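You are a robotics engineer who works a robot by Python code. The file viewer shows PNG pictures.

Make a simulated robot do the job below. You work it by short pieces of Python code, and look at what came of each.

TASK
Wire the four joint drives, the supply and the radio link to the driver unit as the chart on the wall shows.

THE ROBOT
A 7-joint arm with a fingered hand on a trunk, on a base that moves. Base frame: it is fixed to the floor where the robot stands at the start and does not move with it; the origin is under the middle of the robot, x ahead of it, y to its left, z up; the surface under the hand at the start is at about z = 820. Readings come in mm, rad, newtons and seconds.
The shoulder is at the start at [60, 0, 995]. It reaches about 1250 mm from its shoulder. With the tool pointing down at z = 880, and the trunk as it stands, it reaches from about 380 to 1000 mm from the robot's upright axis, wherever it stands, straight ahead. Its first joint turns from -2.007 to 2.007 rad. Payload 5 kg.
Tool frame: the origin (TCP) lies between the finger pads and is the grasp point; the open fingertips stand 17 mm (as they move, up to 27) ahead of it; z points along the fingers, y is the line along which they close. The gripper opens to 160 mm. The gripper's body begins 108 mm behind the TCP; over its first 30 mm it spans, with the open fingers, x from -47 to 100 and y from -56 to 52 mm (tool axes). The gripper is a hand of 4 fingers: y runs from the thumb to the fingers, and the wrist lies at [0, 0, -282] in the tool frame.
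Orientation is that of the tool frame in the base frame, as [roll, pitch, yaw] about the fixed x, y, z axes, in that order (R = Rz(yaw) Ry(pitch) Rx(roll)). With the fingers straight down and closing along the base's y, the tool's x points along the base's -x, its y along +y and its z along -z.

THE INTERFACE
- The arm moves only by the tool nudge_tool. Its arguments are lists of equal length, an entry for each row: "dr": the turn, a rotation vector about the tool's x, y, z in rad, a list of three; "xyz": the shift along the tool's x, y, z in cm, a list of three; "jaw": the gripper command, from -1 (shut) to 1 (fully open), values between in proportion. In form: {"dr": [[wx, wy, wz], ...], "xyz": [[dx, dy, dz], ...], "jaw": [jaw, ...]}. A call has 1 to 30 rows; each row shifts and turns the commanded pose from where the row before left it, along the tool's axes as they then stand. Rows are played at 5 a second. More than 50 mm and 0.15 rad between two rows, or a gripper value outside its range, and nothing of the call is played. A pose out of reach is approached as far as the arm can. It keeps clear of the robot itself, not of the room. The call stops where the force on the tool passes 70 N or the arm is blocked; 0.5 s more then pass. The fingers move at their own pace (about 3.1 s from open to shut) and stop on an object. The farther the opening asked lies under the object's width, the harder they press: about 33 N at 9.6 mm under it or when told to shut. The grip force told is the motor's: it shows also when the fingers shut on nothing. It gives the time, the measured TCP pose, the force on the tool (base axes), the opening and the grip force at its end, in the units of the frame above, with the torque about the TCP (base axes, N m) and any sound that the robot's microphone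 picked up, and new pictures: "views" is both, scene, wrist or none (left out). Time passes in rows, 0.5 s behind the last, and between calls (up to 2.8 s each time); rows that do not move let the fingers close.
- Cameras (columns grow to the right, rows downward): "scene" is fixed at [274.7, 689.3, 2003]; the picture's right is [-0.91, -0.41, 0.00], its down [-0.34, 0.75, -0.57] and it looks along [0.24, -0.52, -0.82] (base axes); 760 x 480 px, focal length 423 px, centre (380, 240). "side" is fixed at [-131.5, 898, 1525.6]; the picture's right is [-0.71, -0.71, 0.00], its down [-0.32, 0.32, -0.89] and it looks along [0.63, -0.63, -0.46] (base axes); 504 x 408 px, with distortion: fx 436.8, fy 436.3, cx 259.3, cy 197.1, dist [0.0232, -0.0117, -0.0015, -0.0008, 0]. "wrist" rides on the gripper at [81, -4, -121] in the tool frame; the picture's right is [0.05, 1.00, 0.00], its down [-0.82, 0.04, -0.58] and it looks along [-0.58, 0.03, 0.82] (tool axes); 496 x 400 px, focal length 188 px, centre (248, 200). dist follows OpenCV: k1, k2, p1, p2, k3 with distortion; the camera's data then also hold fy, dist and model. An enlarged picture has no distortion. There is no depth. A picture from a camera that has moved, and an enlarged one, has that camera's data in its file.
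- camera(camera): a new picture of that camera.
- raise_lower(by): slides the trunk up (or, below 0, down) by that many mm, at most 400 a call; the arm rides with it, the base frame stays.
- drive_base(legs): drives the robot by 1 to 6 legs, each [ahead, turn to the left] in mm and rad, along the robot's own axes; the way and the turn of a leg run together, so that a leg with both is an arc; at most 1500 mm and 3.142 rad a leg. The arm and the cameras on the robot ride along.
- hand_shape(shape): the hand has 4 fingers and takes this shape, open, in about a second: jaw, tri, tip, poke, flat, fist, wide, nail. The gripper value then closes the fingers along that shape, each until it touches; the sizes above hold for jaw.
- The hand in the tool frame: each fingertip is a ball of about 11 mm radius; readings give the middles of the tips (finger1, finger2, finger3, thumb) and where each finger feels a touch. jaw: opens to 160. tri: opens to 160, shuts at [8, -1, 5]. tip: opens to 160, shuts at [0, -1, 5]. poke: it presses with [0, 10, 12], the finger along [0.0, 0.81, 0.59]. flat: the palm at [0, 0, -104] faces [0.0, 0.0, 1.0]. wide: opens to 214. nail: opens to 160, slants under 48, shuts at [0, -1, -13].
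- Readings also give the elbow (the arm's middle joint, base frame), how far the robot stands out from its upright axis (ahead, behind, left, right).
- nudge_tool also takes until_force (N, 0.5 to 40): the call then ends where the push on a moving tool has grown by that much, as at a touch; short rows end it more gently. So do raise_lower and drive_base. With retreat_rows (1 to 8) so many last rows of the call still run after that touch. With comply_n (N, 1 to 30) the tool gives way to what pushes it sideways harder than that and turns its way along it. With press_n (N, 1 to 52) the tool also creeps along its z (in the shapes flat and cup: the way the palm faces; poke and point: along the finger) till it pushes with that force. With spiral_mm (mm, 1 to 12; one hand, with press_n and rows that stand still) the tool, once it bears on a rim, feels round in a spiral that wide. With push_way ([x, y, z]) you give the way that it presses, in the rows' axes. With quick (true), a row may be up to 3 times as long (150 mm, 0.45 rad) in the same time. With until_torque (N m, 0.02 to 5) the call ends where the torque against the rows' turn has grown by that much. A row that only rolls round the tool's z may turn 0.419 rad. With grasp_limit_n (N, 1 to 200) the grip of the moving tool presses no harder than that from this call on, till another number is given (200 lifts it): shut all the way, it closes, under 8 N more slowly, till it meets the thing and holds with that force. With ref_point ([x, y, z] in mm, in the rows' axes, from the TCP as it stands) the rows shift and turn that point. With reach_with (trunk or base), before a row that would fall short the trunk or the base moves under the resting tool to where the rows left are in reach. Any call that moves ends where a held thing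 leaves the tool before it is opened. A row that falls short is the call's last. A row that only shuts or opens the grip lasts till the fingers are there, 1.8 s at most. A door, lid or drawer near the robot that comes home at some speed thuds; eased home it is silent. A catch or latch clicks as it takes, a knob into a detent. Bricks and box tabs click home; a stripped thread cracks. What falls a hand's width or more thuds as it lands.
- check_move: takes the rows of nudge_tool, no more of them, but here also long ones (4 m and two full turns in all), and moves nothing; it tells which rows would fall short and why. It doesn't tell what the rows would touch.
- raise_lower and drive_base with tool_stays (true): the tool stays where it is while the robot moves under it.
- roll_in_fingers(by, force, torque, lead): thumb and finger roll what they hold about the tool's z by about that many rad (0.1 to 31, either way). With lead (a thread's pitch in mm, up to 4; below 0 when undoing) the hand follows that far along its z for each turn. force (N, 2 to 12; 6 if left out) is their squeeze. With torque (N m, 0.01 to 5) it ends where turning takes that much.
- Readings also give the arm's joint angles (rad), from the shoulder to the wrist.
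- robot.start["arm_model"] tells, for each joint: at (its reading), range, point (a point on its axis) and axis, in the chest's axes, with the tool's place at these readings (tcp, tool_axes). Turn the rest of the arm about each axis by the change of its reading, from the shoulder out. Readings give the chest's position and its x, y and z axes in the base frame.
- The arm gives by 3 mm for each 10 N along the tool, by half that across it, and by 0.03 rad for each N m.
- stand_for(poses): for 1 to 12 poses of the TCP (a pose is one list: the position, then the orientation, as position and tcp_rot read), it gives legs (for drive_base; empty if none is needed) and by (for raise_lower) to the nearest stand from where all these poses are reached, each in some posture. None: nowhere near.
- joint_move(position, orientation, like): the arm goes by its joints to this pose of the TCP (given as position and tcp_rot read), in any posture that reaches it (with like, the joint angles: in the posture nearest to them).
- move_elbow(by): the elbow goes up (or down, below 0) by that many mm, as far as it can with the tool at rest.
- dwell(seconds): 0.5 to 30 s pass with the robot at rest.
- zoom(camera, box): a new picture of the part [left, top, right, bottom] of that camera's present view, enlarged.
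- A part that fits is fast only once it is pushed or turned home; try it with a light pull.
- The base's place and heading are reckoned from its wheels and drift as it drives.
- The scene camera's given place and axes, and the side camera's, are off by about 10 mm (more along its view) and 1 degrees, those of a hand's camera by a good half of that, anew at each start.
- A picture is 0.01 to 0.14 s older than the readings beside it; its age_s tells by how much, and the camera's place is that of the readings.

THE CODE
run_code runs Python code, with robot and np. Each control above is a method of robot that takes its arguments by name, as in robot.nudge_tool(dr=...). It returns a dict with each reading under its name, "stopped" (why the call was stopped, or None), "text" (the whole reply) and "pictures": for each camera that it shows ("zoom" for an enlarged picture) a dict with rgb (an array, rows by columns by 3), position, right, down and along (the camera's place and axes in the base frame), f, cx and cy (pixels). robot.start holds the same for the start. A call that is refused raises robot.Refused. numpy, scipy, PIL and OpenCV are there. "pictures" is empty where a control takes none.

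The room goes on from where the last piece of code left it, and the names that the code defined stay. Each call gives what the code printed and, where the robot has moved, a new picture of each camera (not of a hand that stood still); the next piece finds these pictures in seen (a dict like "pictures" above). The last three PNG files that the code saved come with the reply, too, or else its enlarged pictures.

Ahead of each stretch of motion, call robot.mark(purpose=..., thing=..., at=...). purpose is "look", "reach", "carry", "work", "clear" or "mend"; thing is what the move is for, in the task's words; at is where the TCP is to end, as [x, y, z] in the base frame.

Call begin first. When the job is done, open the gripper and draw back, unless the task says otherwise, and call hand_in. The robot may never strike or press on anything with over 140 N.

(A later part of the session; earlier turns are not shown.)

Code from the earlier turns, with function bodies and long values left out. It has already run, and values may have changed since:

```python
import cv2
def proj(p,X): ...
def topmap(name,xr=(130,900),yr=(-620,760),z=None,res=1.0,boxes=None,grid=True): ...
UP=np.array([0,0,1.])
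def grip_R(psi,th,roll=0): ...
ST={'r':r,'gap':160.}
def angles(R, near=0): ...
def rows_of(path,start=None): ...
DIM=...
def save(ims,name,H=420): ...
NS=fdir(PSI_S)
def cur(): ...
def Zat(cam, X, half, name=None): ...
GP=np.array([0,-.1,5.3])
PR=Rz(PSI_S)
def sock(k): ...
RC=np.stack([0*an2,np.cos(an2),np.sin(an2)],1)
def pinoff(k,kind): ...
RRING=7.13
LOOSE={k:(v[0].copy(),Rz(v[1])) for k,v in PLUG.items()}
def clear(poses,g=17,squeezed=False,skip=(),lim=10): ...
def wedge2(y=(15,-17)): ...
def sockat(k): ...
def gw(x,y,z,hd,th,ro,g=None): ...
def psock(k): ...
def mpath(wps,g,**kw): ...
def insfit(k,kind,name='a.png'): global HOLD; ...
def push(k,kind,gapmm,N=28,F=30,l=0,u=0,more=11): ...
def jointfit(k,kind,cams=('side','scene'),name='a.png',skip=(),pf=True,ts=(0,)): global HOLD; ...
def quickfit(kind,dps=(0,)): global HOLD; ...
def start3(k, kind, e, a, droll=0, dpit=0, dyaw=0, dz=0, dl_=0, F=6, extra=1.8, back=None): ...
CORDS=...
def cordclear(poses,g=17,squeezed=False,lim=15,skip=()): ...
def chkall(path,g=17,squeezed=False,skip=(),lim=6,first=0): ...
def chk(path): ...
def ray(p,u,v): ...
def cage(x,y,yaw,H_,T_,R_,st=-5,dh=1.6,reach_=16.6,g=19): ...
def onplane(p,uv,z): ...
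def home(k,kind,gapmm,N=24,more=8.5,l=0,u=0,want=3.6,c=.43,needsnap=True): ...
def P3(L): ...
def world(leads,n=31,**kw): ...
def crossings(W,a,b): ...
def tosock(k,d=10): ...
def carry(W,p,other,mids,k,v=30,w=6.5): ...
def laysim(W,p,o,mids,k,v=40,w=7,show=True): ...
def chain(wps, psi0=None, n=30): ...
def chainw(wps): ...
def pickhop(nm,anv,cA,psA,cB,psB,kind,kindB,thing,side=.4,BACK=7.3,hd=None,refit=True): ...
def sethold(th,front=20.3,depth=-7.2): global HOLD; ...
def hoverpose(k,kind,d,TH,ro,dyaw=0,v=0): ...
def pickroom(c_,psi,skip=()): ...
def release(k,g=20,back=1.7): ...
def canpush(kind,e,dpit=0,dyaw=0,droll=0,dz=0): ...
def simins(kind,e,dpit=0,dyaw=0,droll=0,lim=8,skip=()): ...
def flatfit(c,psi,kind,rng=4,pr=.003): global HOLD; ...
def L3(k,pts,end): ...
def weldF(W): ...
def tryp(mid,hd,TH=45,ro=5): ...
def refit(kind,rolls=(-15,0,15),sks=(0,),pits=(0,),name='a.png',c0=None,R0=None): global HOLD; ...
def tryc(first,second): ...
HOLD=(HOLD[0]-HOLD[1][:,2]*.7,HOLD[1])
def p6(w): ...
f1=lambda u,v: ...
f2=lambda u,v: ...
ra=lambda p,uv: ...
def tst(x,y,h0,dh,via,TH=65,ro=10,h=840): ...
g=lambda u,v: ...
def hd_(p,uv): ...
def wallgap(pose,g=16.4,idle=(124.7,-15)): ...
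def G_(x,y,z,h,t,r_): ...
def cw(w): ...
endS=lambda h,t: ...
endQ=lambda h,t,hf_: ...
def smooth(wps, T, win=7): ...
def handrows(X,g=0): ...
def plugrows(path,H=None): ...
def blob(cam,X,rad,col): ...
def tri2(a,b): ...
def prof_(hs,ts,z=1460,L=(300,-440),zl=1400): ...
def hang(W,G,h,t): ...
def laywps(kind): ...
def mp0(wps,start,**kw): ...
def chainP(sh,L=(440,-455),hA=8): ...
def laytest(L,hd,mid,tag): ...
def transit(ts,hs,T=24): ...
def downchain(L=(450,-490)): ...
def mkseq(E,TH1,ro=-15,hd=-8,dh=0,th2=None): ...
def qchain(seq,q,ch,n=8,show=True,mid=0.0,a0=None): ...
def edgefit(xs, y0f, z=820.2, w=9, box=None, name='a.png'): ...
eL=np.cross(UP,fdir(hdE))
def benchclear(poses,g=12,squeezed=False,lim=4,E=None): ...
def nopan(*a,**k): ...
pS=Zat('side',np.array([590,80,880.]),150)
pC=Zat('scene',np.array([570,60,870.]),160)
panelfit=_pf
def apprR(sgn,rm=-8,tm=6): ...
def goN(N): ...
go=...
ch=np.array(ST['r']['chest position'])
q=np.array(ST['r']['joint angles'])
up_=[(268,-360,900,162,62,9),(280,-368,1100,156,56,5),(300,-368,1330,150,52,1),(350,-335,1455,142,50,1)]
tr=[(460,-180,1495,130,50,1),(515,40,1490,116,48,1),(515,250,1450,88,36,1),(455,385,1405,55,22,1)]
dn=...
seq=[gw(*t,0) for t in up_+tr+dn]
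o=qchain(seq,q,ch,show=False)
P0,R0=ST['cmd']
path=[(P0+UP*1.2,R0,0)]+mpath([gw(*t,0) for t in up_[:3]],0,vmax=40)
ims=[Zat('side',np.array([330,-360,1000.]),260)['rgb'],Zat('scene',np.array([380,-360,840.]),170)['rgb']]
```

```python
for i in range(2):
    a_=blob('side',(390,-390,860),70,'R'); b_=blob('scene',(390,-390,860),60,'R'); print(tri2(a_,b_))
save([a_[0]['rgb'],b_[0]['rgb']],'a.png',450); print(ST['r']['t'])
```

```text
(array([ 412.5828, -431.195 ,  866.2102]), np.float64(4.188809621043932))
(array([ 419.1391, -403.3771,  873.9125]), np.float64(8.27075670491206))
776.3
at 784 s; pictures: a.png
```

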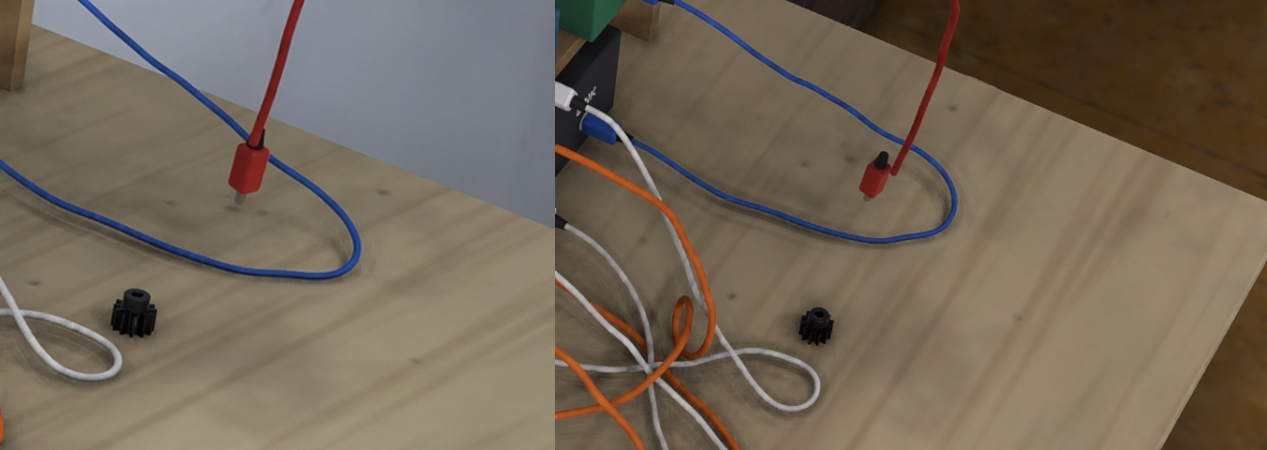

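```python
G1=ST['cmd'][0]+ST['cmd'][1]@GP; a_=angles(ST['cmd'][1],150)
wp=[(*G1,*a_),(335,-345,1450,142,49,1),(440,-180,1482,128,46,1),(505,40,1480,114,45,1),(505,280,1440,86,36,1),(432,452,1372,54,26,1)]
X=smooth(wp,20); path=handrows(X); rw=rows_of(path,ST['cmd']); print(len(path),np.linalg.norm(rw['dr'],axis=1).max().round(3),np.linalg.norm(rw['xyz'],axis=1).max().round(1)); print(chk(path))
dn=[(432,452,1290,50,26,1),(475,345,1160,42,26,1),(530,240,1020,24,40,3),(590,172,900,0,52,13),(645,152,846,-14,56,20),(690,146,846,-14,56,20)]
seq=[gw(*t,0) for t in wp[1:]+dn]; print(cw(seq)); q=np.array(ST['r']['joint angles']); o=qchain(seq,q,ch,show=False); print(o.round(2))
```

```text
26 0.134 5.1
every row is in reach
every row is in reach
[[   0.57    0.5    -0.33    1.75   -0.03    1.75   -1.84    0.    277.09 -159.2  1882.05]
 [   0.36    0.37   -0.28    1.83    0.29    1.74   -1.41    0.    255.05  -89.89 1912.84]
 [   0.12    0.25   -0.18    2.      0.62    1.5    -0.97    0.    216.2   -26.37 1936.32]
 [  -0.23    0.09    0.02    2.24    0.88    0.79   -0.32    0.    136.06   20.81 1957.09]
 [  -0.91    0.17   -0.05    2.25    0.11    0.27    1.39    0.    132.94   99.81 1947.94]
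 [  -0.96    0.32   -0.09    2.3     0.11    0.07    1.47    0.    167.72  158.81 1924.68]
 [  -0.64    0.56    0.04    2.42    0.04   -0.29    1.46    0.    291.92  181.11 1864.91]
 [  -0.55    1.01   -0.02    2.43    0.12   -0.99    1.57    0.    434.01  231.06 1692.45]
 [  -0.63    1.37   -0.03    2.13    0.65   -1.18    1.58    0.    455.03  293.88 1518.37]
 [  -0.64    1.5    -0.03    1.83    1.01   -1.08    1.36    0.    454.45  299.69 1457.34]
 [  -0.61    1.49   -0.06    1.76    0.99   -1.03    1.31    0.    465.5   284.29 1458.74]]
at 787 s; pictures: scene, wrist, side
```

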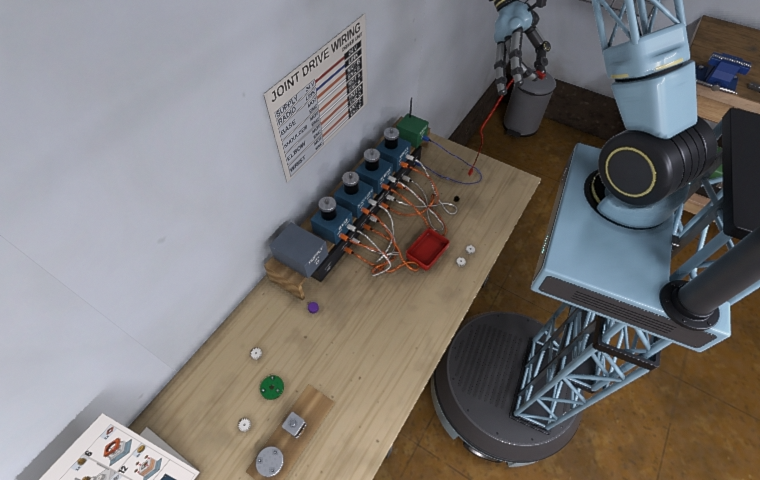

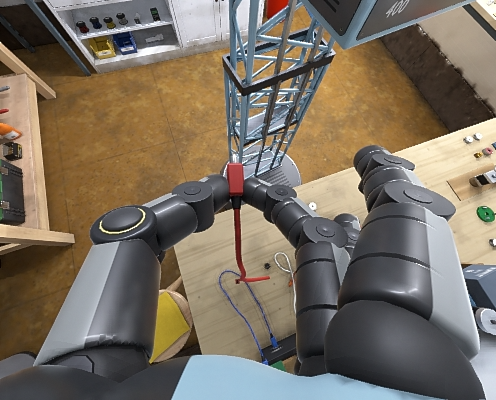

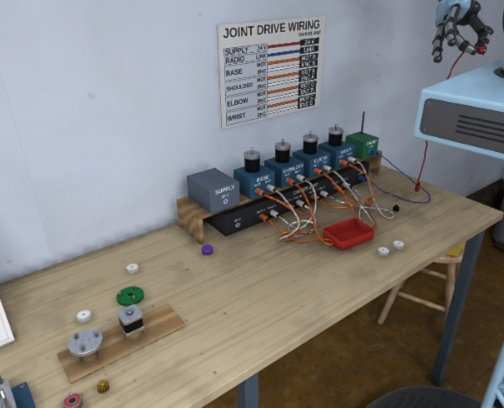

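```python
X=smooth(wp,22); path=handrows(X); rw=rows_of(path,ST['cmd']); print(len(path),np.linalg.norm(rw['xyz'],axis=1).max().round(1))
robot.mark(purpose='carry',thing='red lead to the supply side',at=path[-1][0].round().tolist())
r=go(path,grasp_limit_n=13)
for i in range(3):
    a_=blob('side',(375,375,910),110,'R'); b_=blob('scene',(375,375,910),110,'R'); print(tri2(a_,b_))
save([a_[0]['rgb'],b_[0]['rgb']],'a.png',450)
```

```text
28 4.7
28 rows: every row is in reach
t 793.2 P [ 433.6  450.8 1377.2] ang [53.7 26.   1.2] F [0.0, 0.4, 0.5] T [0.02, 0.0, 0.04] gap 5.9 grip 13.1 stop None
    fingertips: [[30.4, 94.3, 4.4], [-0.2, 12.0, 5.5], [-30.3, 95.3, 4.2], [0.0, -13.7, 3.8]]
    touch: [-, [0.0, 7.0, 5.0], -, [0.2, -5.6, 4.1]]
    joint angles: [-0.906, 0.173, -0.047, 2.244, 0.091, 0.269, 1.408]
    elbow: [134.0, 100.0, 1946.0]
    joints allow a turn about the tool's z of: [2.094, -5.585]
    off aim [3.32 1.03 1.17] [ 0.08 -0.32 -0.3 ]
(array([394.3199, 410.7365, 924.8277]), np.float64(0.9148746644192189))
(array([362.5088, 413.7611, 931.9854]), np.float64(8.696893217313557))
(array([348.9696, 407.4333, 929.2514]), np.float64(8.253491202801728))
at 794 s; pictures: scene, wrist, side, a.png
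```

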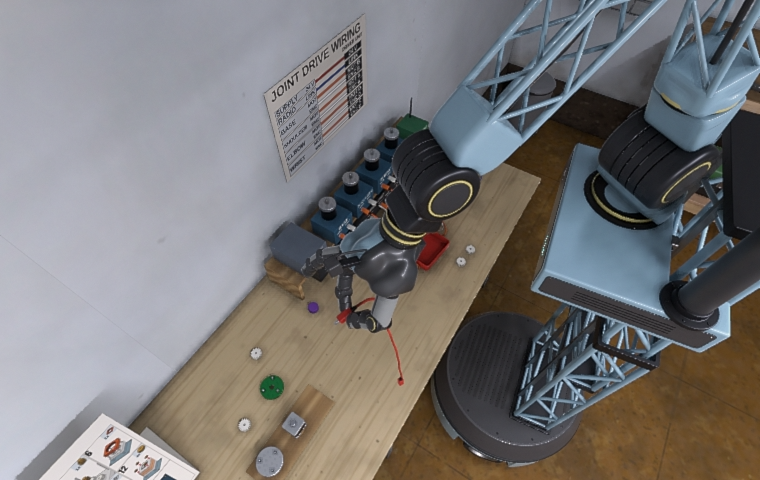

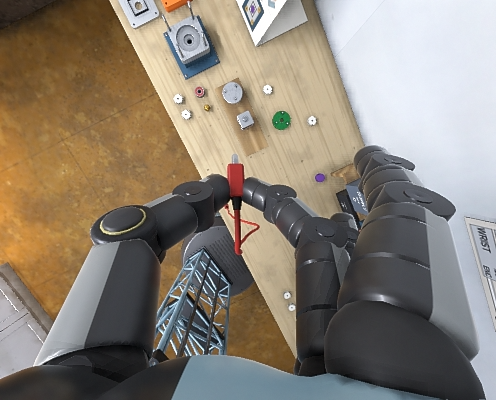

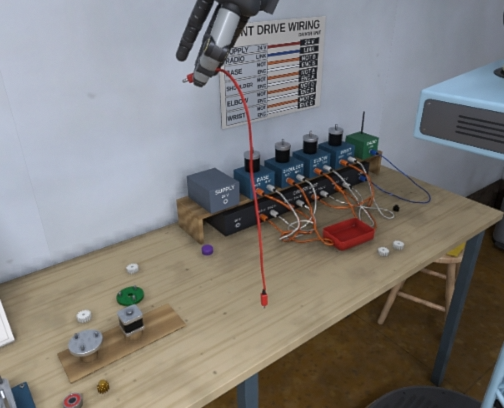

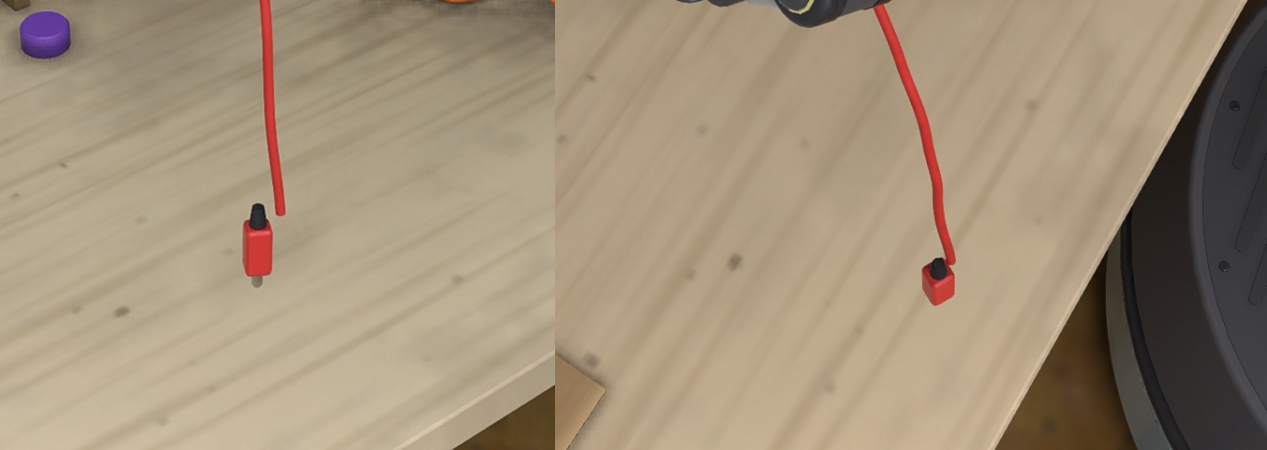

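```python
c1,R1=refit('R',rolls=(-8,0,8),sks=(0,),pits=(-4,0,4),name='b.png'); HR=HOLD
CORDS.clear()
def homepose(k,kind,TH,ro,dyaw,gap=0.3):
    hv=hoverpose(k,kind,-(DIM[kind]['lp']-gap),TH,ro,dyaw); return hv[0],grip_R(*hv[1:4])
sk=np.degrees(np.arcsin(-HOLD[1][1,0]))
for TH in (51,54,57):
  for ro in (14,17,20,23):
    for dy in (-3,-6):
        ps=[homepose('d24','R',TH,ro,dy)]; ps.append((ps[0][0]-NS*10,ps[0][1]))
        c_=clear(ps,g=8,squeezed=True,lim=5); o_=clear(ps[:1],g=20,lim=3)
        f_=lambda d:{str(a):b for a,b in d.items() if 'tnail' not in a and 'driver/ftip' not in a and 'driver/ttip' not in a}
        print(TH,ro,dy,f_(c_),'| open',f_(o_))
```

```text
score 0.60 [ 439.4  458.9 1372. ] [58.6 17.3  4.3] th 43.5 skew 5.1   over top: finger -7.0 thumb -7.7 | from front: 21.0 19.6
51 14 -3 {'table/ttip': 4.1, 'dMAboot/f3': 0.7, 'driver/f1': -3.4} | open {'table/ttip': 2.7}
51 14 -6 {'table/ttip': 4.1, 'dMAboot/f3': 4.4, 'driver/f1': 1.3} | open {'table/ttip': 2.7}
51 17 -3 {'table/ttip': 3.5, 'dMAboot/f3': 0.7, 'driver/f1': -3.5} | open {'table/ttip': 1.7}
51 17 -6 {'table/ttip': 3.5, 'dMAboot/f3': 4.4, 'driver/f1': 1.1} | open {'table/ttip': 1.7}
51 20 -3 {'table/ttip': 2.8, 'dMAboot/f3': 1.4, 'driver/f1': -2.2} | open {'table/ttip': 0.8, 'BM/f1': 2.8, 'BMboot/f1': 0.6}
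51 20 -6 {'table/ttip': 2.8, 'dMAboot/f3': 4.9, 'driver/f1': 1.7} | open {'table/ttip': 0.8, 'BMboot/f1': 2.3}
51 23 -3 {'table/ttip': 2.2, 'dMAboot/f3': 3.9, 'driver/f1': 0.7, 'module/f1': 4.1} | open {'table/ttip': -0.1, 'BE/f1': -0.5, 'BM/f1': -1.5, 'BMboot/f1': -3.4}
51 23 -6 {'table/ttip': 2.2, 'driver/f1': 3.7} | open {'table/ttip': -0.1, 'BE/f1': 0.5, 'BM/f1': 1.1, 'BMboot/f1': -2.1}
54 14 -3 {'table/ttip': 2.6, 'dMAboot/f3': -0.1, 'driver/f1': -2.3} | open {'table/ttip': 1.2}
54 14 -6 {'table/ttip': 2.6, 'dMAboot/f3': 3.2, 'driver/f1': 2.4} | open {'table/ttip': 1.2}
54 17 -3 {'table/ttip': 2.0, 'dMAboot/f3': -0.0, 'driver/f1': -2.4} | open {'table/ttip': 0.2}
54 17 -6 {'table/ttip': 2.0, 'dMAboot/f3': 3.2, 'driver/f1': 2.1} | open {'table/ttip': 0.2}
54 20 -3 {'table/tDIP': 4.3, 'table/ttip': 1.4, 'dMAboot/f3': 0.1, 'driver/f1': -1.6} | open {'table/tDIP': 2.3, 'table/ttip': -0.7}
54 20 -6 {'table/tDIP': 4.3, 'table/ttip': 1.4, 'dMAboot/f3': 3.3, 'driver/f1': 2.5} | open {'table/tDIP': 2.3, 'table/ttip': -0.7}
54 23 -3 {'table/tDIP': 3.0, 'table/ttip': 0.8, 'dMAboot/f3': 2.0, 'driver/f1': 0.9} | open {'table/tDIP': 0.6, 'table/ttip': -1.5, 'BE/f1': 0.3, 'BM/f1': 1.3, 'BMboot/f1': -0.7}
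54 23 -6 {'table/tDIP': 3.0, 'table/ttip': 0.8, 'dMAboot/f3': 4.9, 'driver/f1': 4.2} | open {'table/tDIP': 0.6, 'table/ttip': -1.5, 'BE/f1': 1.5, 'BMboot/f1': 0.7}
57 14 -3 {'table/tDIP': 4.4, 'table/ttip': 1.1, 'dMAboot/f3': -0.3, 'driver/f1': -1.3} | open {'table/tDIP': 2.9, 'table/ttip': -0.3}
57 14 -6 {'table/tDIP': 4.4, 'table/ttip': 1.1, 'dMAboot/f3': 2.3, 'driver/f1': 3.4} | open {'table/tDIP': 2.9, 'table/ttip': -0.3}
57 17 -3 {'table/tDIP': 3.0, 'table/ttip': 0.5, 'dMAboot/f3': -0.6, 'driver/f1': -1.4} | open {'table/tDIP': 1.3, 'table/ttip': -1.2}
57 17 -6 {'table/tDIP': 3.0, 'table/ttip': 0.5, 'dMAboot/f3': 2.1, 'driver/f1': 3.1} | open {'table/tDIP': 1.3, 'table/ttip': -1.2}
57 20 -3 {'table/tDIP': 1.7, 'table/ttip': -0.1, 'dMAboot/f3': -0.6, 'driver/f1': -0.9} | open {'table/tDIP': -0.4, 'table/ttip': -2.1}
57 20 -6 {'table/tDIP': 1.7, 'table/ttip': -0.1, 'dMAboot/f3': 2.1, 'driver/f1': 3.3} | open {'table/tDIP': -0.4, 'table/ttip': -2.1}
57 23 -3 {'table/tmid': 4.6, 'table/tDIP': 0.4, 'table/tMCP': 2.8, 'table/ttip': -0.6, 'dMAboot/f3': 0.4, 'driver/f1': 1.2} | open {'table/tmid': 2.2, 'table/tDIP': -1.9, 'table/tMCP': 2.8, 'table/ttip': -3.0, 'BE/f1': 1.3, 'BMboot/f1': 2.2}
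57 23 -6 {'table/tmid': 4.6, 'table/tDIP': 0.4, 'table/tMCP': 2.8, 'table/ttip': -0.6, 'dMAboot/f3': 2.9, 'driver/f1': 4.7} | open {'table/tmid': 2.2, 'table/tDIP': -1.9, 'table/tMCP': 2.8, 'table/ttip': -3.0, 'BE/f1': 2.8}
at 800 s; pictures: b.png
```

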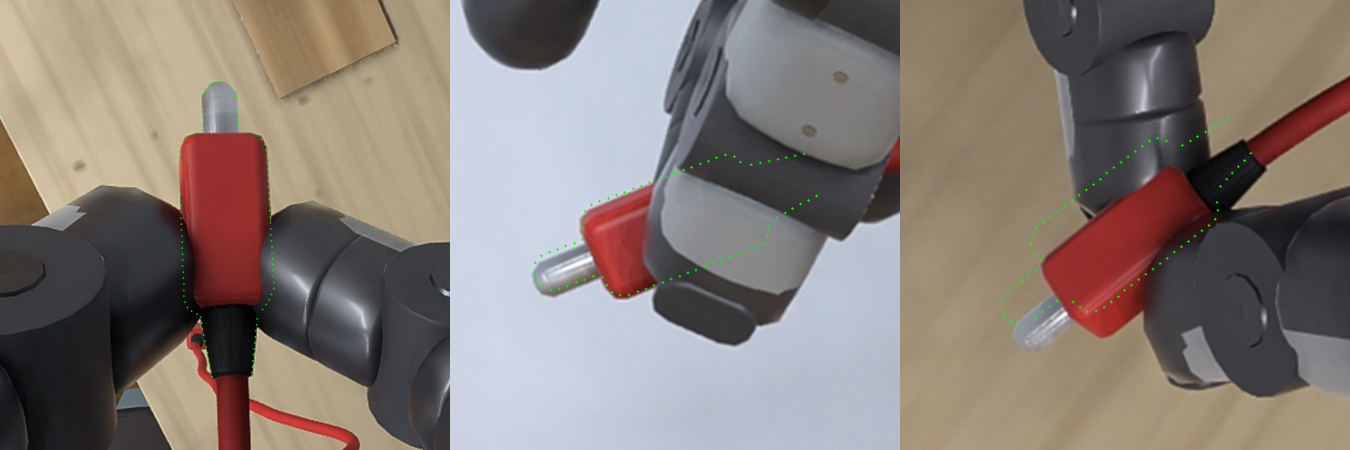

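```python
dn=[(432,446,1288,50,25,1),(446,365,1180,44,21,1),(490,275,1050,30,28,2),(552,238,930,6,39,9),(592,232,878,-10,43,16)]
path=mpath([gw(*t,0) for t in dn],0,vmax=36)
chkall(path,g=8,squeezed=True,lim=15); 
robot.mark(purpose='carry',thing='red lead: lay it toward the driver 24 V socket',at=path[-1][0].round().tolist())
r=go(path)
topmap('a.png',(230,760),(-40,520),res=.6)
c1,R1=refit('R',rolls=(-8,0,8),sks=(0,),pits=(-6,0,4),name='b.png')
```

```text
19 rows {} {}
19 rows: every row is in reach
t 804.1 P [588.6 236.4 881.7] ang [-10.1  43.1  16.1] F [-0.6, 0.6, -0.6] T [-0.01, -0.01, 0.02] gap 5.9 grip 12.6 stop None
    fingertips: [[30.4, 94.3, 4.4], [-0.2, 12.0, 5.5], [-30.3, 95.3, 4.2], [0.0, -13.7, 3.8]]
    touch: [-, [-0.1, 7.9, 4.7], -, [-0.5, -6.1, 3.6]]
    joint angles: [-0.878, 1.337, -0.136, 1.934, 1.126, -0.712, 1.414]
    elbow: [377.0, 376.9, 1538.7]
    joints allow a turn about the tool's z of: [2.443, -5.411]
    off aim [ 1.    3.17 -0.29] [-0.12 -0.14 -0.23]
score 0.57 [600.3 234.  878.9] [ -5.7   2.9 -14.5] th 44.7 skew 5.2   over top: finger -8.0 thumb -7.4 | from front: 21.1 19.6
at 804 s; pictures: scene, wrist, side, a.png, b.png
```

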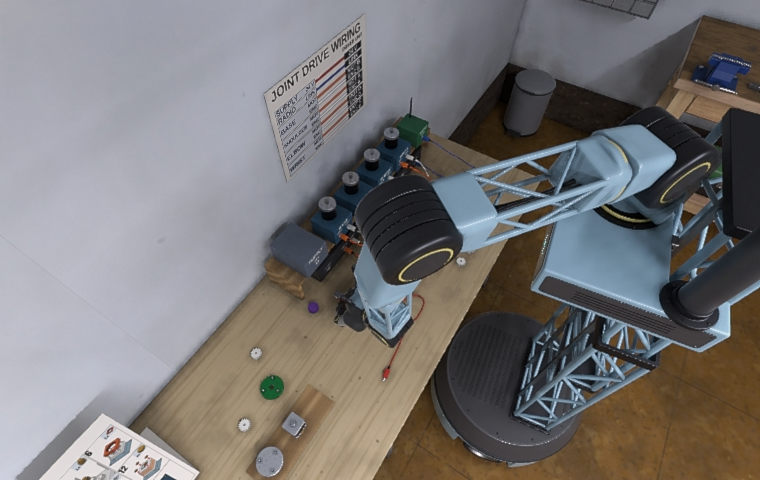

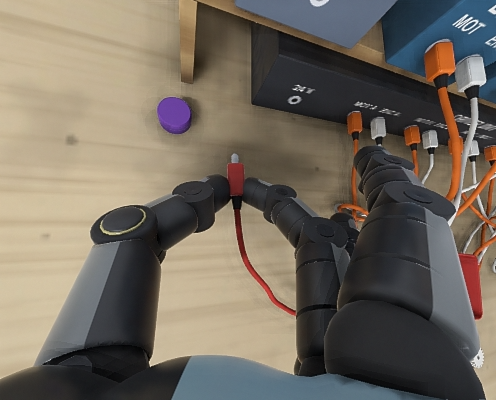

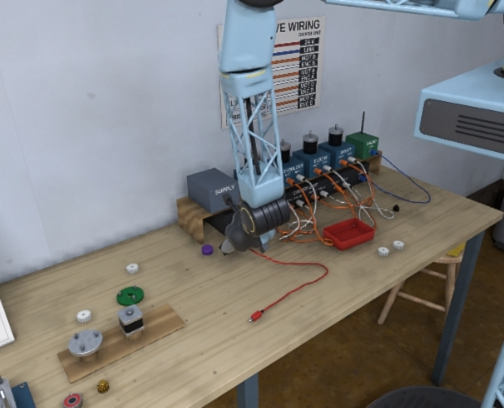

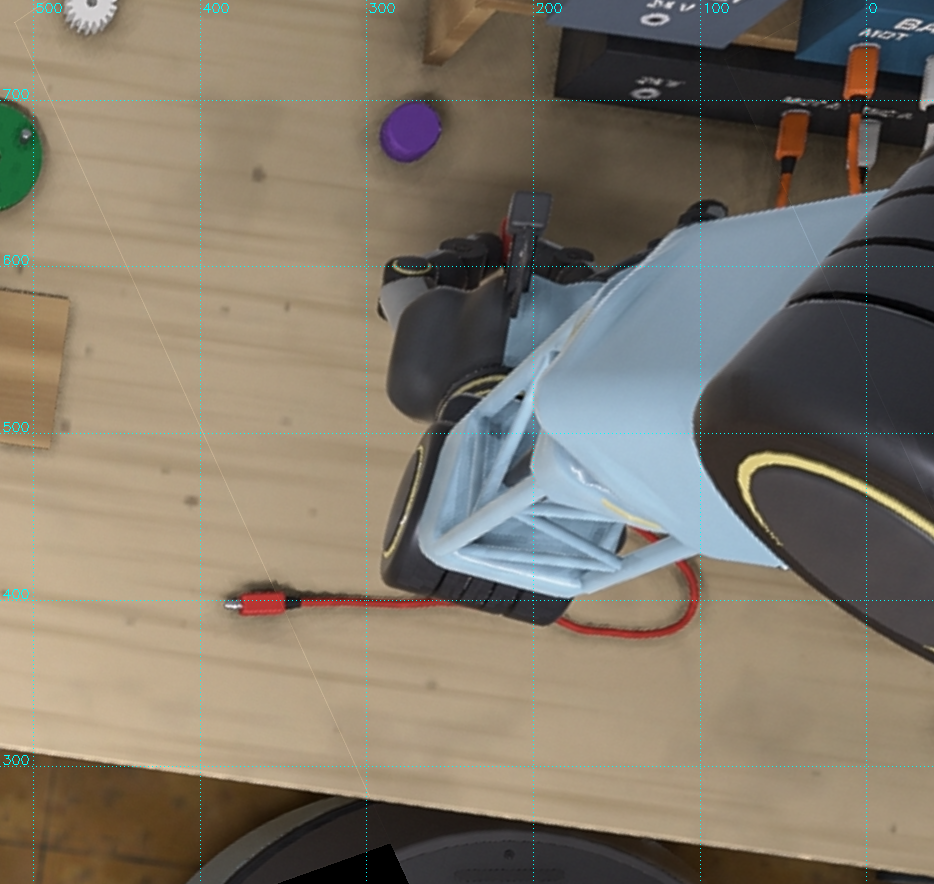

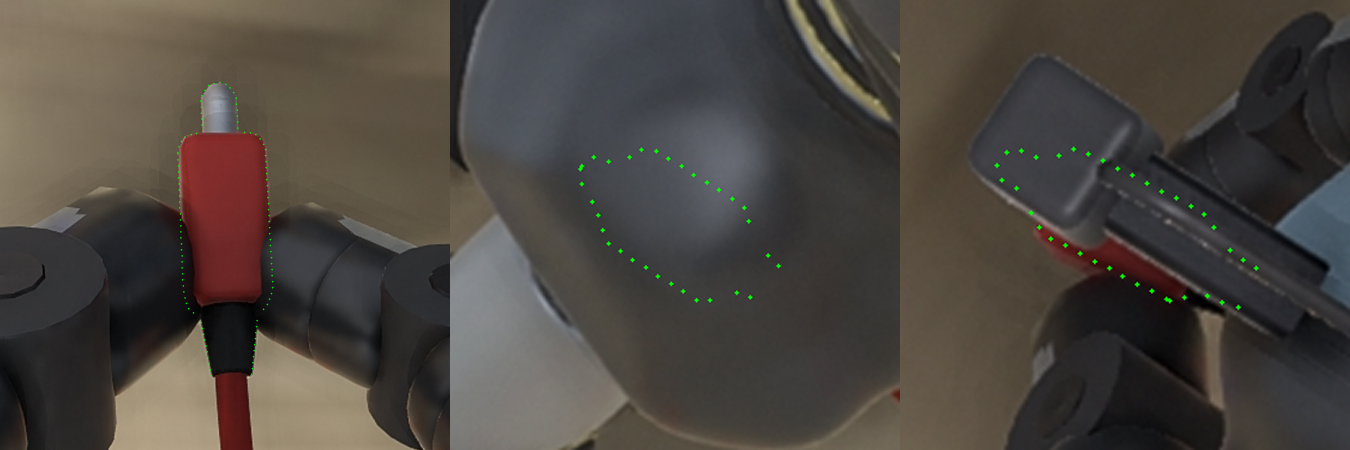

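```python
def tri_(A,B):
    s1=pS['rgb'].shape[1]/1008; s2=pC['rgb'].shape[1]/1216
    A=np.array(A,float)*s1; t=np.linspace(0,len(A)-1,400); Ad=np.stack([np.interp(t,np.arange(len(A)),A[:,j]) for j in (0,1)],1); out=[]
    for b in B:
        d=ray(pC,b[0]*s2,b[1]*s2); zs=np.arange(820,945,.5); X=pC['position']+d*((zs-pC['position'][2])/d[2])[:,None]
        e=np.linalg.norm(proj(pS,X)[:,None]-Ad[None],axis=2).min(1); out.append(np.r_[X[e.argmin()],e.min()])
    return np.array(out)
C={'BM':tri_([(395,215),(450,243),(520,272),(575,305),(625,345),(660,395),(675,450),(665,500),(630,545),(580,578),(540,572)],[(415,253),(470,275),(530,297),(590,317),(640,332),(680,358),(695,395),(680,430),(640,468),(600,497)]),
'BE':tri_([(478,177),(520,207),(570,262),(615,330),(655,395),(667,440),(650,485),(600,522),(545,550),(518,563)],[(470,182),(515,208),(565,255),(620,315),(670,365),(705,410),(715,445),(690,475),(630,505),(590,514)]),
'dMA':tri_([(420,415),(460,450),(510,492),(560,525),(610,560),(670,583),(740,580)],[(445,352),(490,383),(545,415),(600,440),(650,470),(700,484),(760,462)])}
for k,v in C.items(): print(k,v.round(0).astype(int).tolist()); CORDS[k+'c']=v[:,:3]
for TH in (43,46,49):
  for ro in (14,18,22):
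    for dy in (-3,-5.5):
        ps=[homepose('d24','R',TH,ro,dy)]; ps.append((ps[0][0]-NS*10,ps[0][1]))
        c_=clear(ps,g=8,squeezed=True,lim=5); o_=clear(ps[:1],g=20,lim=3)
        f_=lambda d:{str(a):b for a,b in d.items() if 'tnail' not in a and 'driver/ftip' not in a and 'driver/ttip' not in a}
        print(TH,ro,dy,np.round(angles(ps[0][1]),0),f_(c_),'| open',f_(o_),cordclear(ps,8,True,lim=5))
```

```text
BM [[650, 73, 936, 0], [625, 73, 934, 0], [599, 73, 934, 0], [574, 68, 929, 0], [557, 58, 916, 0], [541, 52, 898, 0], [536, 48, 866, 0], [540, 54, 844, 0], [552, 67, 824, 0], [561, 89, 827, 0]]
BE [[644, 35, 940, 0], [622, 37, 936, 0], [594, 49, 935, 0], [563, 64, 932, 0], [554, 32, 854, 0], [523, 67, 892, 0], [511, 84, 898, 0], [519, 90, 878, 0], [541, 102, 856, 0], [558, 105, 840, 0]]
dMA [[647, 61, 844, 0], [624, 66, 842, 0], [597, 67, 836, 0], [571, 66, 832, 0], [546, 70, 832, 0], [524, 68, 832, 0], [505, 46, 829, 0]]
43 14 -3 [-11.  43.  14.] {'dMAboot/f3': 2.8, 'driver/f1': -6.1} | open {'BM/f1': 2.0, 'BMboot/f1': -1.5} {'dMAc/f3': -2.8}
43 14 -5.5 [-13.  43.  14.] {'driver/f1': -2.3} | open {'BMboot/f1': 0.5} {'dMAc/f3': -4.2}
43 18 -3 [-11.  43.  18.] {'dMAboot/f3': 4.7, 'driver/f1': -5.3} | open {'BM/f1': -2.9, 'BMboot/f1': -5.8} {'dMAc/f3': 1.9}
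43 18 -5.5 [-13.  43.  18.] {'driver/f1': -2.0} | open {'BM/f1': -0.5, 'BMboot/f1': -4.1} {'dMAc/f3': 1.1}
43 22 -3 [-11.  43.  22.] {'driver/f1': -0.7, 'shelf/f1': 3.6, 'module/f1': 2.4} | open {'BE/f1': -1.5, 'BM/f1': -7.9, 'BMboot/f1': -9.3} {}
43 22 -5.5 [-13.  43.  22.] {'driver/f1': 1.2, 'module/f1': 4.4} | open {'BE/f1': -0.7, 'BM/f1': -5.6, 'BMboot/f1': -8.3} {}
46 14 -3 [-11.  46.  14.] {'dMAboot/f3': 2.0, 'driver/f1': -5.0} | open {'BMboot/f1': 2.3} {'dMAc/f3': -4.3}
46 14 -5.5 [-13.  46.  14.] {'driver/f1': -1.1} | open {} {'dMAc/f3': -5.8}
46 18 -3 [-11.  46.  18.] {'dMAboot/f3': 2.9, 'driver/f1': -4.5} | open {'BM/f1': 0.2, 'BMboot/f1': -2.3} {'dMAc/f3': 0.3}
46 18 -5.5 [-13.  46.  18.] {'driver/f1': -1.0} | open {'BM/f1': 2.6, 'BMboot/f1': -0.7} {'dMAc/f3': -0.8}
46 22 -3 [-11.  46.  22.] {'table/ttip': 4.9, 'driver/f1': -0.6, 'shelf/f1': 4.8, 'module/f1': 3.6} | open {'table/ttip': 2.7, 'BE/f1': -0.8, 'BM/f1': -4.9, 'BMboot/f1': -7.0} {}
46 22 -5.5 [-13.  46.  22.] {'table/ttip': 4.9, 'driver/f1': 1.7} | open {'table/ttip': 2.7, 'BE/f1': -0.1, 'BM/f1': -2.8, 'BMboot/f1': -5.7} {'dMAc/f3': 4.9}
49 14 -3 [-11.  49.  14.] {'dMAboot/f3': 1.2, 'driver/f1': -3.9} | open {} {'dMAc/f3': -6.1}
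49 14 -5.5 [-13.  49.  14.] {'dMAboot/f3': 4.4, 'driver/f1': -0.0} | open {} {'dMAc/f3': -7.3}
49 18 -3 [-11.  49.  18.] {'table/ttip': 4.3, 'dMAboot/f3': 1.4, 'driver/f1': -3.7} | open {'table/ttip': 2.5, 'BMboot/f1': 1.1} {'dMAc/f3': -1.3}
49 18 -5.5 [-13.  49.  18.] {'table/ttip': 4.3, 'dMAboot/f3': 4.6, 'driver/f1': -0.1} | open {'table/ttip': 2.5, 'BMboot/f1': 2.6} {'dMAc/f3': -2.3}
49 22 -3 [-11.  49.  22.] {'table/ttip': 3.5, 'dMAboot/f3': 4.3, 'driver/f1': -0.4, 'module/f1': 4.8} | open {'table/ttip': 1.2, 'BE/f1': -0.0, 'BM/f1': -1.9, 'BMboot/f1': -4.1} {'dMAc/f3': 3.8}
49 22 -5.5 [-13.  49.  22.] {'table/ttip': 3.5, 'driver/f1': 2.2} | open {'table/ttip': 1.2, 'BE/f1': 0.7, 'BM/f1': 0.1, 'BMboot/f1': -2.8} {'dMAc/f3': 2.9}
at 804 s; pictures: none, as the robot has not moved
```

```python
hv=hoverpose('d24','R',10,47,18.5,-6); hv=(hv[0]-eL*0+PR@np.array([-.6,-4.5,0]),*hv[1:]); print(hv)
Lf=PR[:,1]
for back,side in ((10,38),(16,45)):
    wps=[(hv[0]-NS*back+Lf*side+UP*6,hv[1]+1,46,18,0),(hv[0]-NS*2.5+Lf*12+UP*1,hv[1],47,18.5,0),hv]
    path=mpath(wps,0,vmax=22); chkall(path,g=8,squeezed=True,lim=8); print(chk(path))
```

```text
(array([651.501 , 147.2036, 846.0674]), np.float64(-13.829956313520029), np.float64(47.00000000103271), np.float64(18.49999999906727), 0)
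8 rows {'table/tnail': 2.8, 'table/ttip': 5.2} {'dMAc/f3': 2.3}
every row is in reach
8 rows {'table/tnail': 2.8, 'table/ttip': 5.2} {'dMAc/f3': 2.3}
every row is in reach
at 804 s; pictures: scene, wrist, side
```

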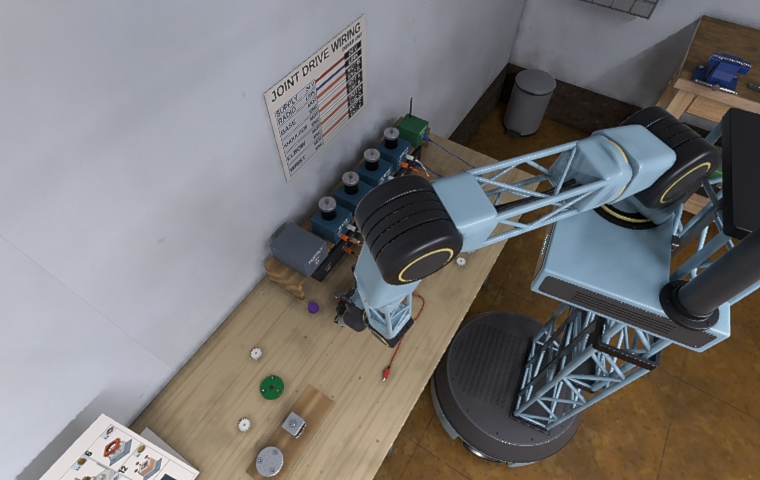

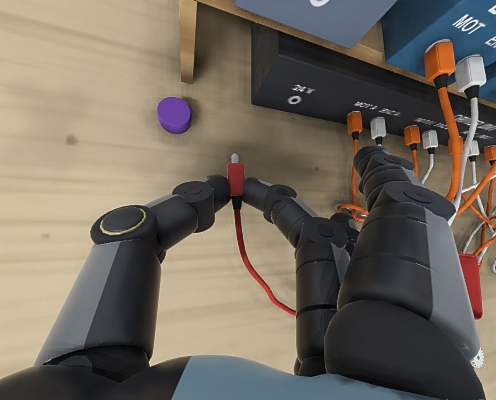

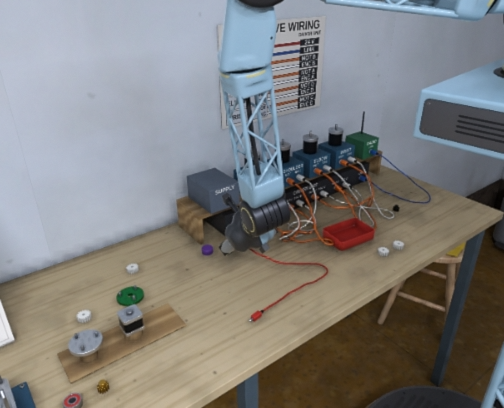

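```python
panelfit(); sh=psock('d24')-sock('d24'); print(sh, ST['x0'])
assert np.linalg.norm(sh)<9
off=cur()[0]-ST['cmd'][0]
hv=hoverpose('d24','R',10.5,47,18.5,-6); hv=(hv[0]+sh-off*.5,*hv[1:])
wps=[(hv[0]-NS*12+Lf*40+UP*6,hv[1]+1,46,18,0),(hv[0]-NS*2.5+Lf*12+UP*1,hv[1],47,18.5,0),hv]
path=mpath(wps,0,vmax=22)
robot.mark(purpose='carry',thing='red plug to the driver 24 V socket',at=hv[0].round().tolist())
r=go(path)
panelfit(); quickfit('R',dps=(-6,0,6)); e,a=jointfit('d24','R',pf=False)
```

```text
panel shift [ 0.79 -1.62  1.53] turn [ 0.    0.05 -0.05] R 7.13 d24:48/0.02
[ 0.5662 -1.7122  1.5338] [-1.3994 -2.8358  0.3   ]
8 rows: every row is in reach
t 806.3 P [653.9 149.  849.7] ang [-13.7  47.   18.6] F [0.8, 0.4, 0.0] T [0.0, -0.01, -0.02] gap 5.9 grip 13.1 stop None
    fingertips: [[30.4, 94.3, 4.4], [-0.2, 12.0, 5.5], [-30.3, 95.3, 4.2], [0.0, -13.7, 3.8]]
    touch: [-, [-0.3, 6.6, 4.9], -, [-0.3, -5.6, 4.3]]
    joint angles: [-0.785, 1.445, -0.223, 1.84, 1.061, -0.716, 1.438]
    elbow: [412.4, 348.8, 1482.1]
    joints allow a turn about the tool's z of: [2.443, -2.443]
    off aim [2.48 1.65 1.56] [-0.25 -0.12  0.01]
panel shift [ 2.24 -2.86  1.7 ] turn [ 0.    0.02 -0.03] R 7.13 d24:48/0.02
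quick: score 0.53 th_eff 46.4   over top: finger -8.2 thumb -7.1 | from front: 21.2 19.9
pts [103, 0, 0] th_eff 45.6 skew 5.1   over top: finger -7.2 thumb -6.4 | from front: 21.5 20.2
d24 pin tip: in -9.50 left 1.07 up 0.28 | yaw -0.7 pitch(up) -0.1
at 806 s; pictures: scene, wrist, side, a.png
```

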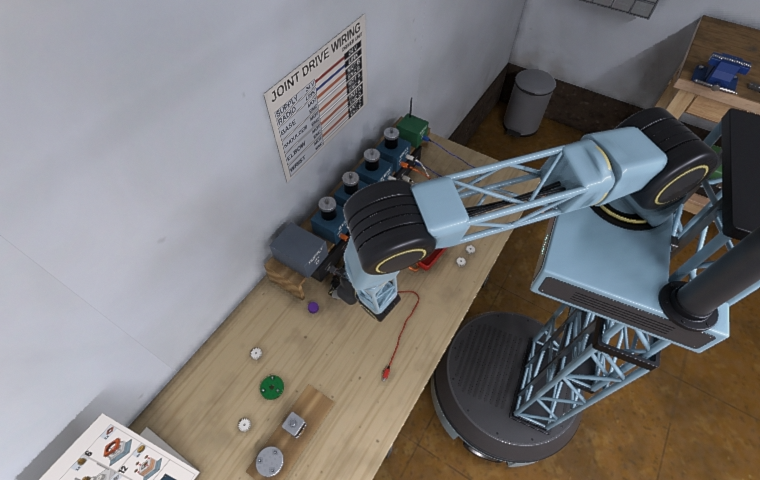

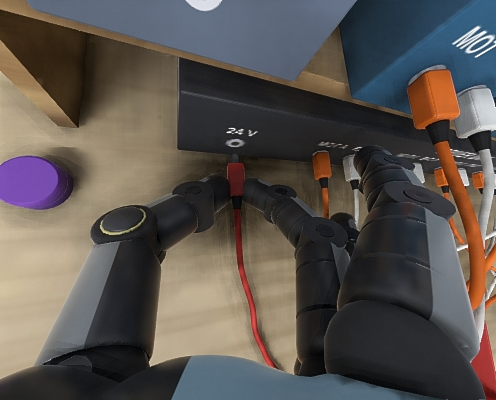

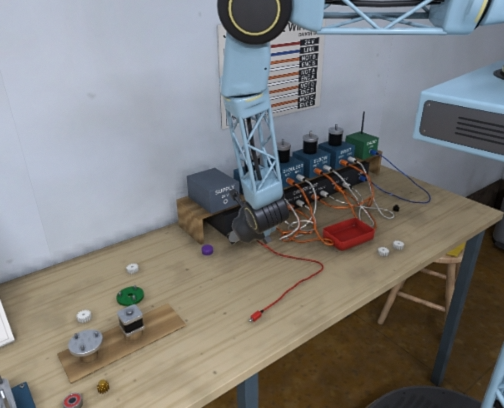

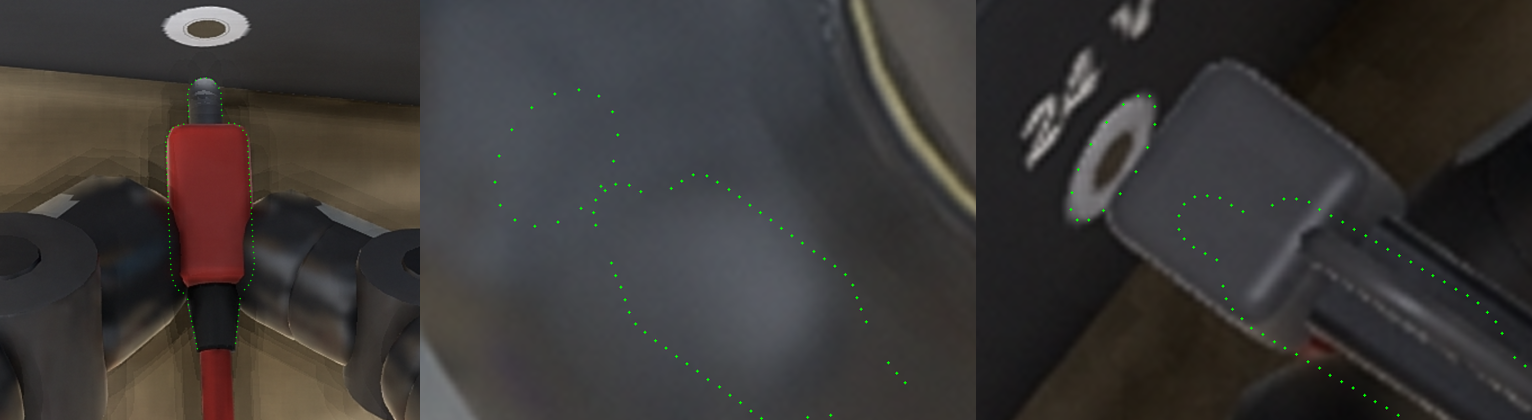

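```python
camT=np.array([81,-4,-121.]); d_=(camT-HOLD[0]); d_/=np.linalg.norm(d_); HOLD=(HOLD[0]+d_*1.1,HOLD[1]); wedge2()
e,a=pinoff('d24','R'); simins('R',e,0,0)
robot.mark(purpose='carry',thing='red plug into the driver 24 V socket',at=sockat('d24'))
r=start3('d24','R',e,a,dpit=0,dyaw=0)
PAN=ST['pan']; panelfit=nopan; g_=insfit('d24','R')
p=Zat('wrist',psock('d24'),22); im=cv2.resize(p['rgb'],None,fx=2,fy=2,interpolation=cv2.INTER_CUBIC)
for X in proj(p,psock('d24')+RC[::2]@PR.T*RRING): cv2.circle(im,(int(X[0]*2),int(X[1]*2)),1,(255,0,0),-1)
save([im],'b.png',600)
```

```text
over top: finger -8.2 thumb -7.4 | from front: 21.2 19.9
d24 pin tip: in -9.79 left 1.46 up 1.26 | yaw -0.7 pitch(up) -0.1
[-13.9  47.2  18.7] squeezed {'table/tnail': 4.5, 'table/ttip': 6.8, 'dMAboot/f3': 5.8, 'BM/f1': 7.2, 'driver/f1': -0.8, 'driver/tnail': 1.5, 'driver/ttip': 4.5, 'module/f1': 7.5} open {'table/tnail': 2.9, 'table/ttip': 5.2, 'BE/f1': 1.6, 'BEboot/f1': 6.1, 'BM/f1': 1.1, 'BMboot/f1': -2.9, 'driver/tnail': 1.0, 'driver/ttip': 4.0} True
t 808.5 P [666.5 145.6 848.3] ang [-13.7  47.   18.6] F [-2.3, 0.3, 0.4] T [0.01, 0.02, 0.03] gap 6.2 grip 13.6 stop stopped in row 7: the force on the tool changed by as much as was asked; the commanded pose now lies on the row's line, as far along as the tool got
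    fingertips: [[30.4, 94.3, 4.4], [-0.2, 12.0, 5.5], [-30.3, 95.3, 4.2], [0.0, -13.7, 3.8]]
    touch: [-, [0.6, 6.9, 4.5], -, [0.0, -6.4, 4.5]]
    joint angles: [-0.77, 1.449, -0.232, 1.815, 1.056, -0.703, 1.422]
    elbow: [418.7, 341.8, 1481.1]
    joints allow a turn about the tool's z of: [2.618, -2.269]
    stopped in row 7: the force on the tool changed by as much as was asked; the commanded pose now lies on the row's line, as far along as the tool got
    F panel [-2.3 -0.   0.4]
d24 body to face 6.38 mm | yaw 0.7 pitch(up) 1.0 tool c [6.1  0.05 9.44]
   over top: finger -8.2 thumb -7.0 | from front: 21.2 19.3
at 809 s; pictures: scene, wrist, side, a.png, b.png
```

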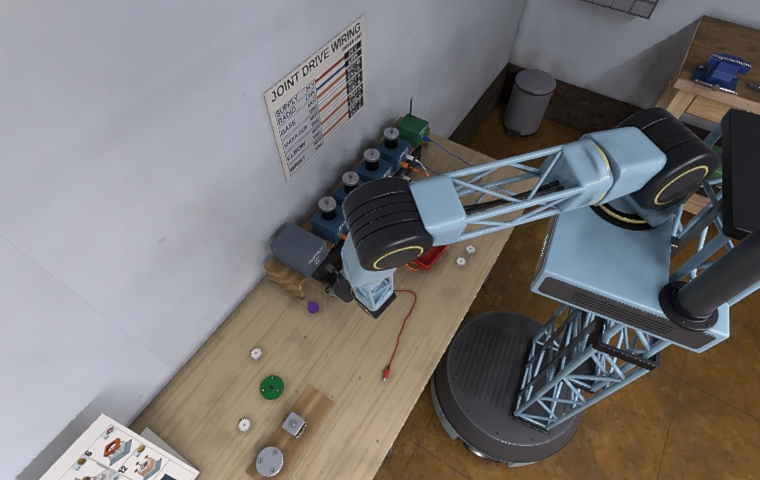

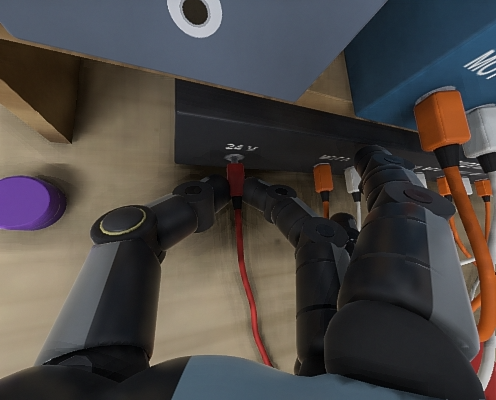

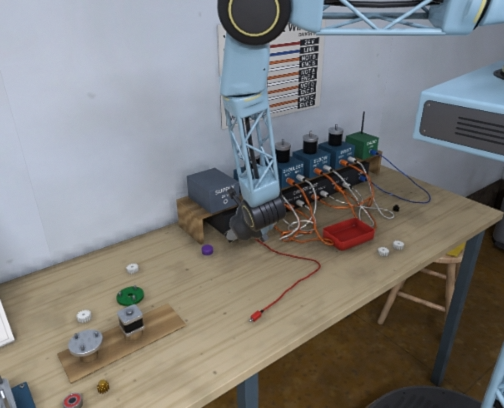

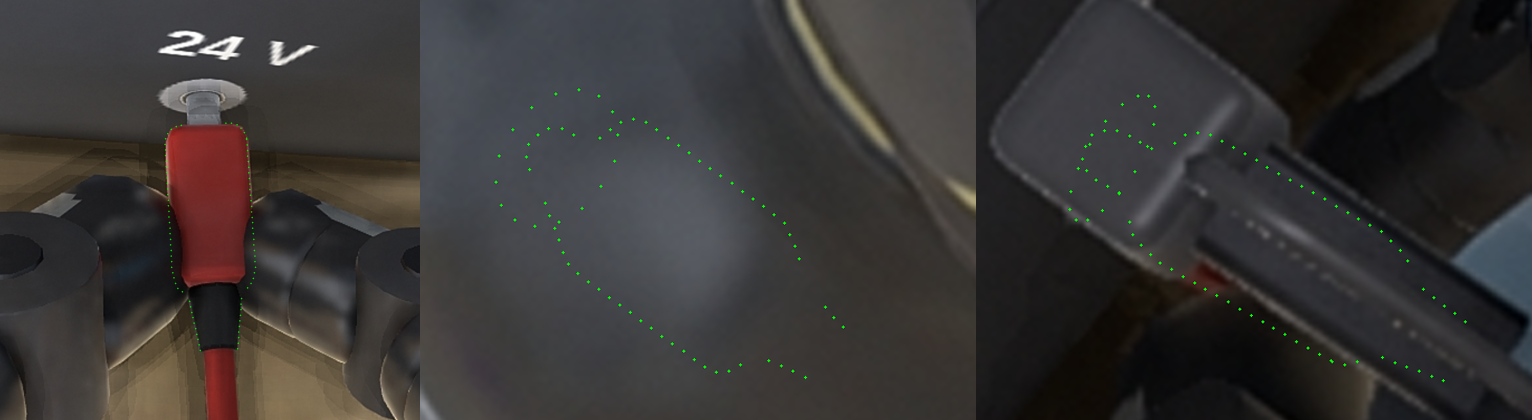

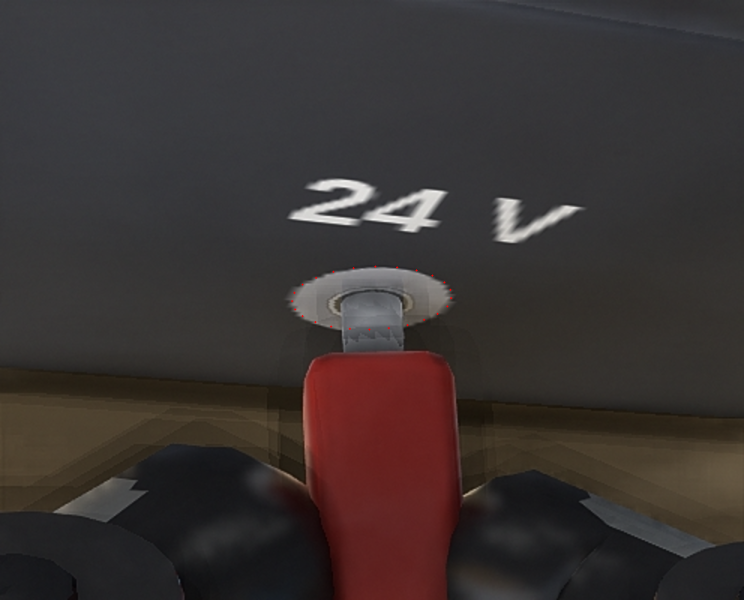

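```python
ST['unroll']=5; ST['gopen']=18
r,g2=push('d24','R',g_,N=23,more=7.6); print(g2, 'snap' in r['text'])
```

```text
t 810.2 P [674.3 145.8 846.6] ang [-14.   46.8  18.8] F [-16.4, 1.5, -0.7] T [-0.1, -0.06, -0.22] gap 6.3 grip 23.1 stop None
    fingertips: [[30.5, 95.1, 3.6], [-0.3, 11.9, 4.6], [-29.9, 95.4, 3.4], [-0.4, -13.4, 2.9]]
    touch: [[35.1, 93.9, 12.5], [0.8, 7.8, 5.6], -, [-0.7, -5.9, 3.5]]
    joint angles: [-0.761, 1.45, -0.236, 1.796, 1.07, -0.688, 1.398]
    elbow: [421.7, 338.3, 1479.2]
    joints allow a turn about the tool's z of: [2.618, -2.269]
    heard: snap
    F panel [-16.5  -0.7  -0.7]
d24 body to face -0.46 mm | yaw -0.8 pitch(up) 1.5 tool c [6.44 0.96 6.66]
   over top: finger -11.8 thumb -7.3 | from front: 19.2 18.0
-0.4584881982226642 True
at 810 s; pictures: scene, wrist, side, a.png
```

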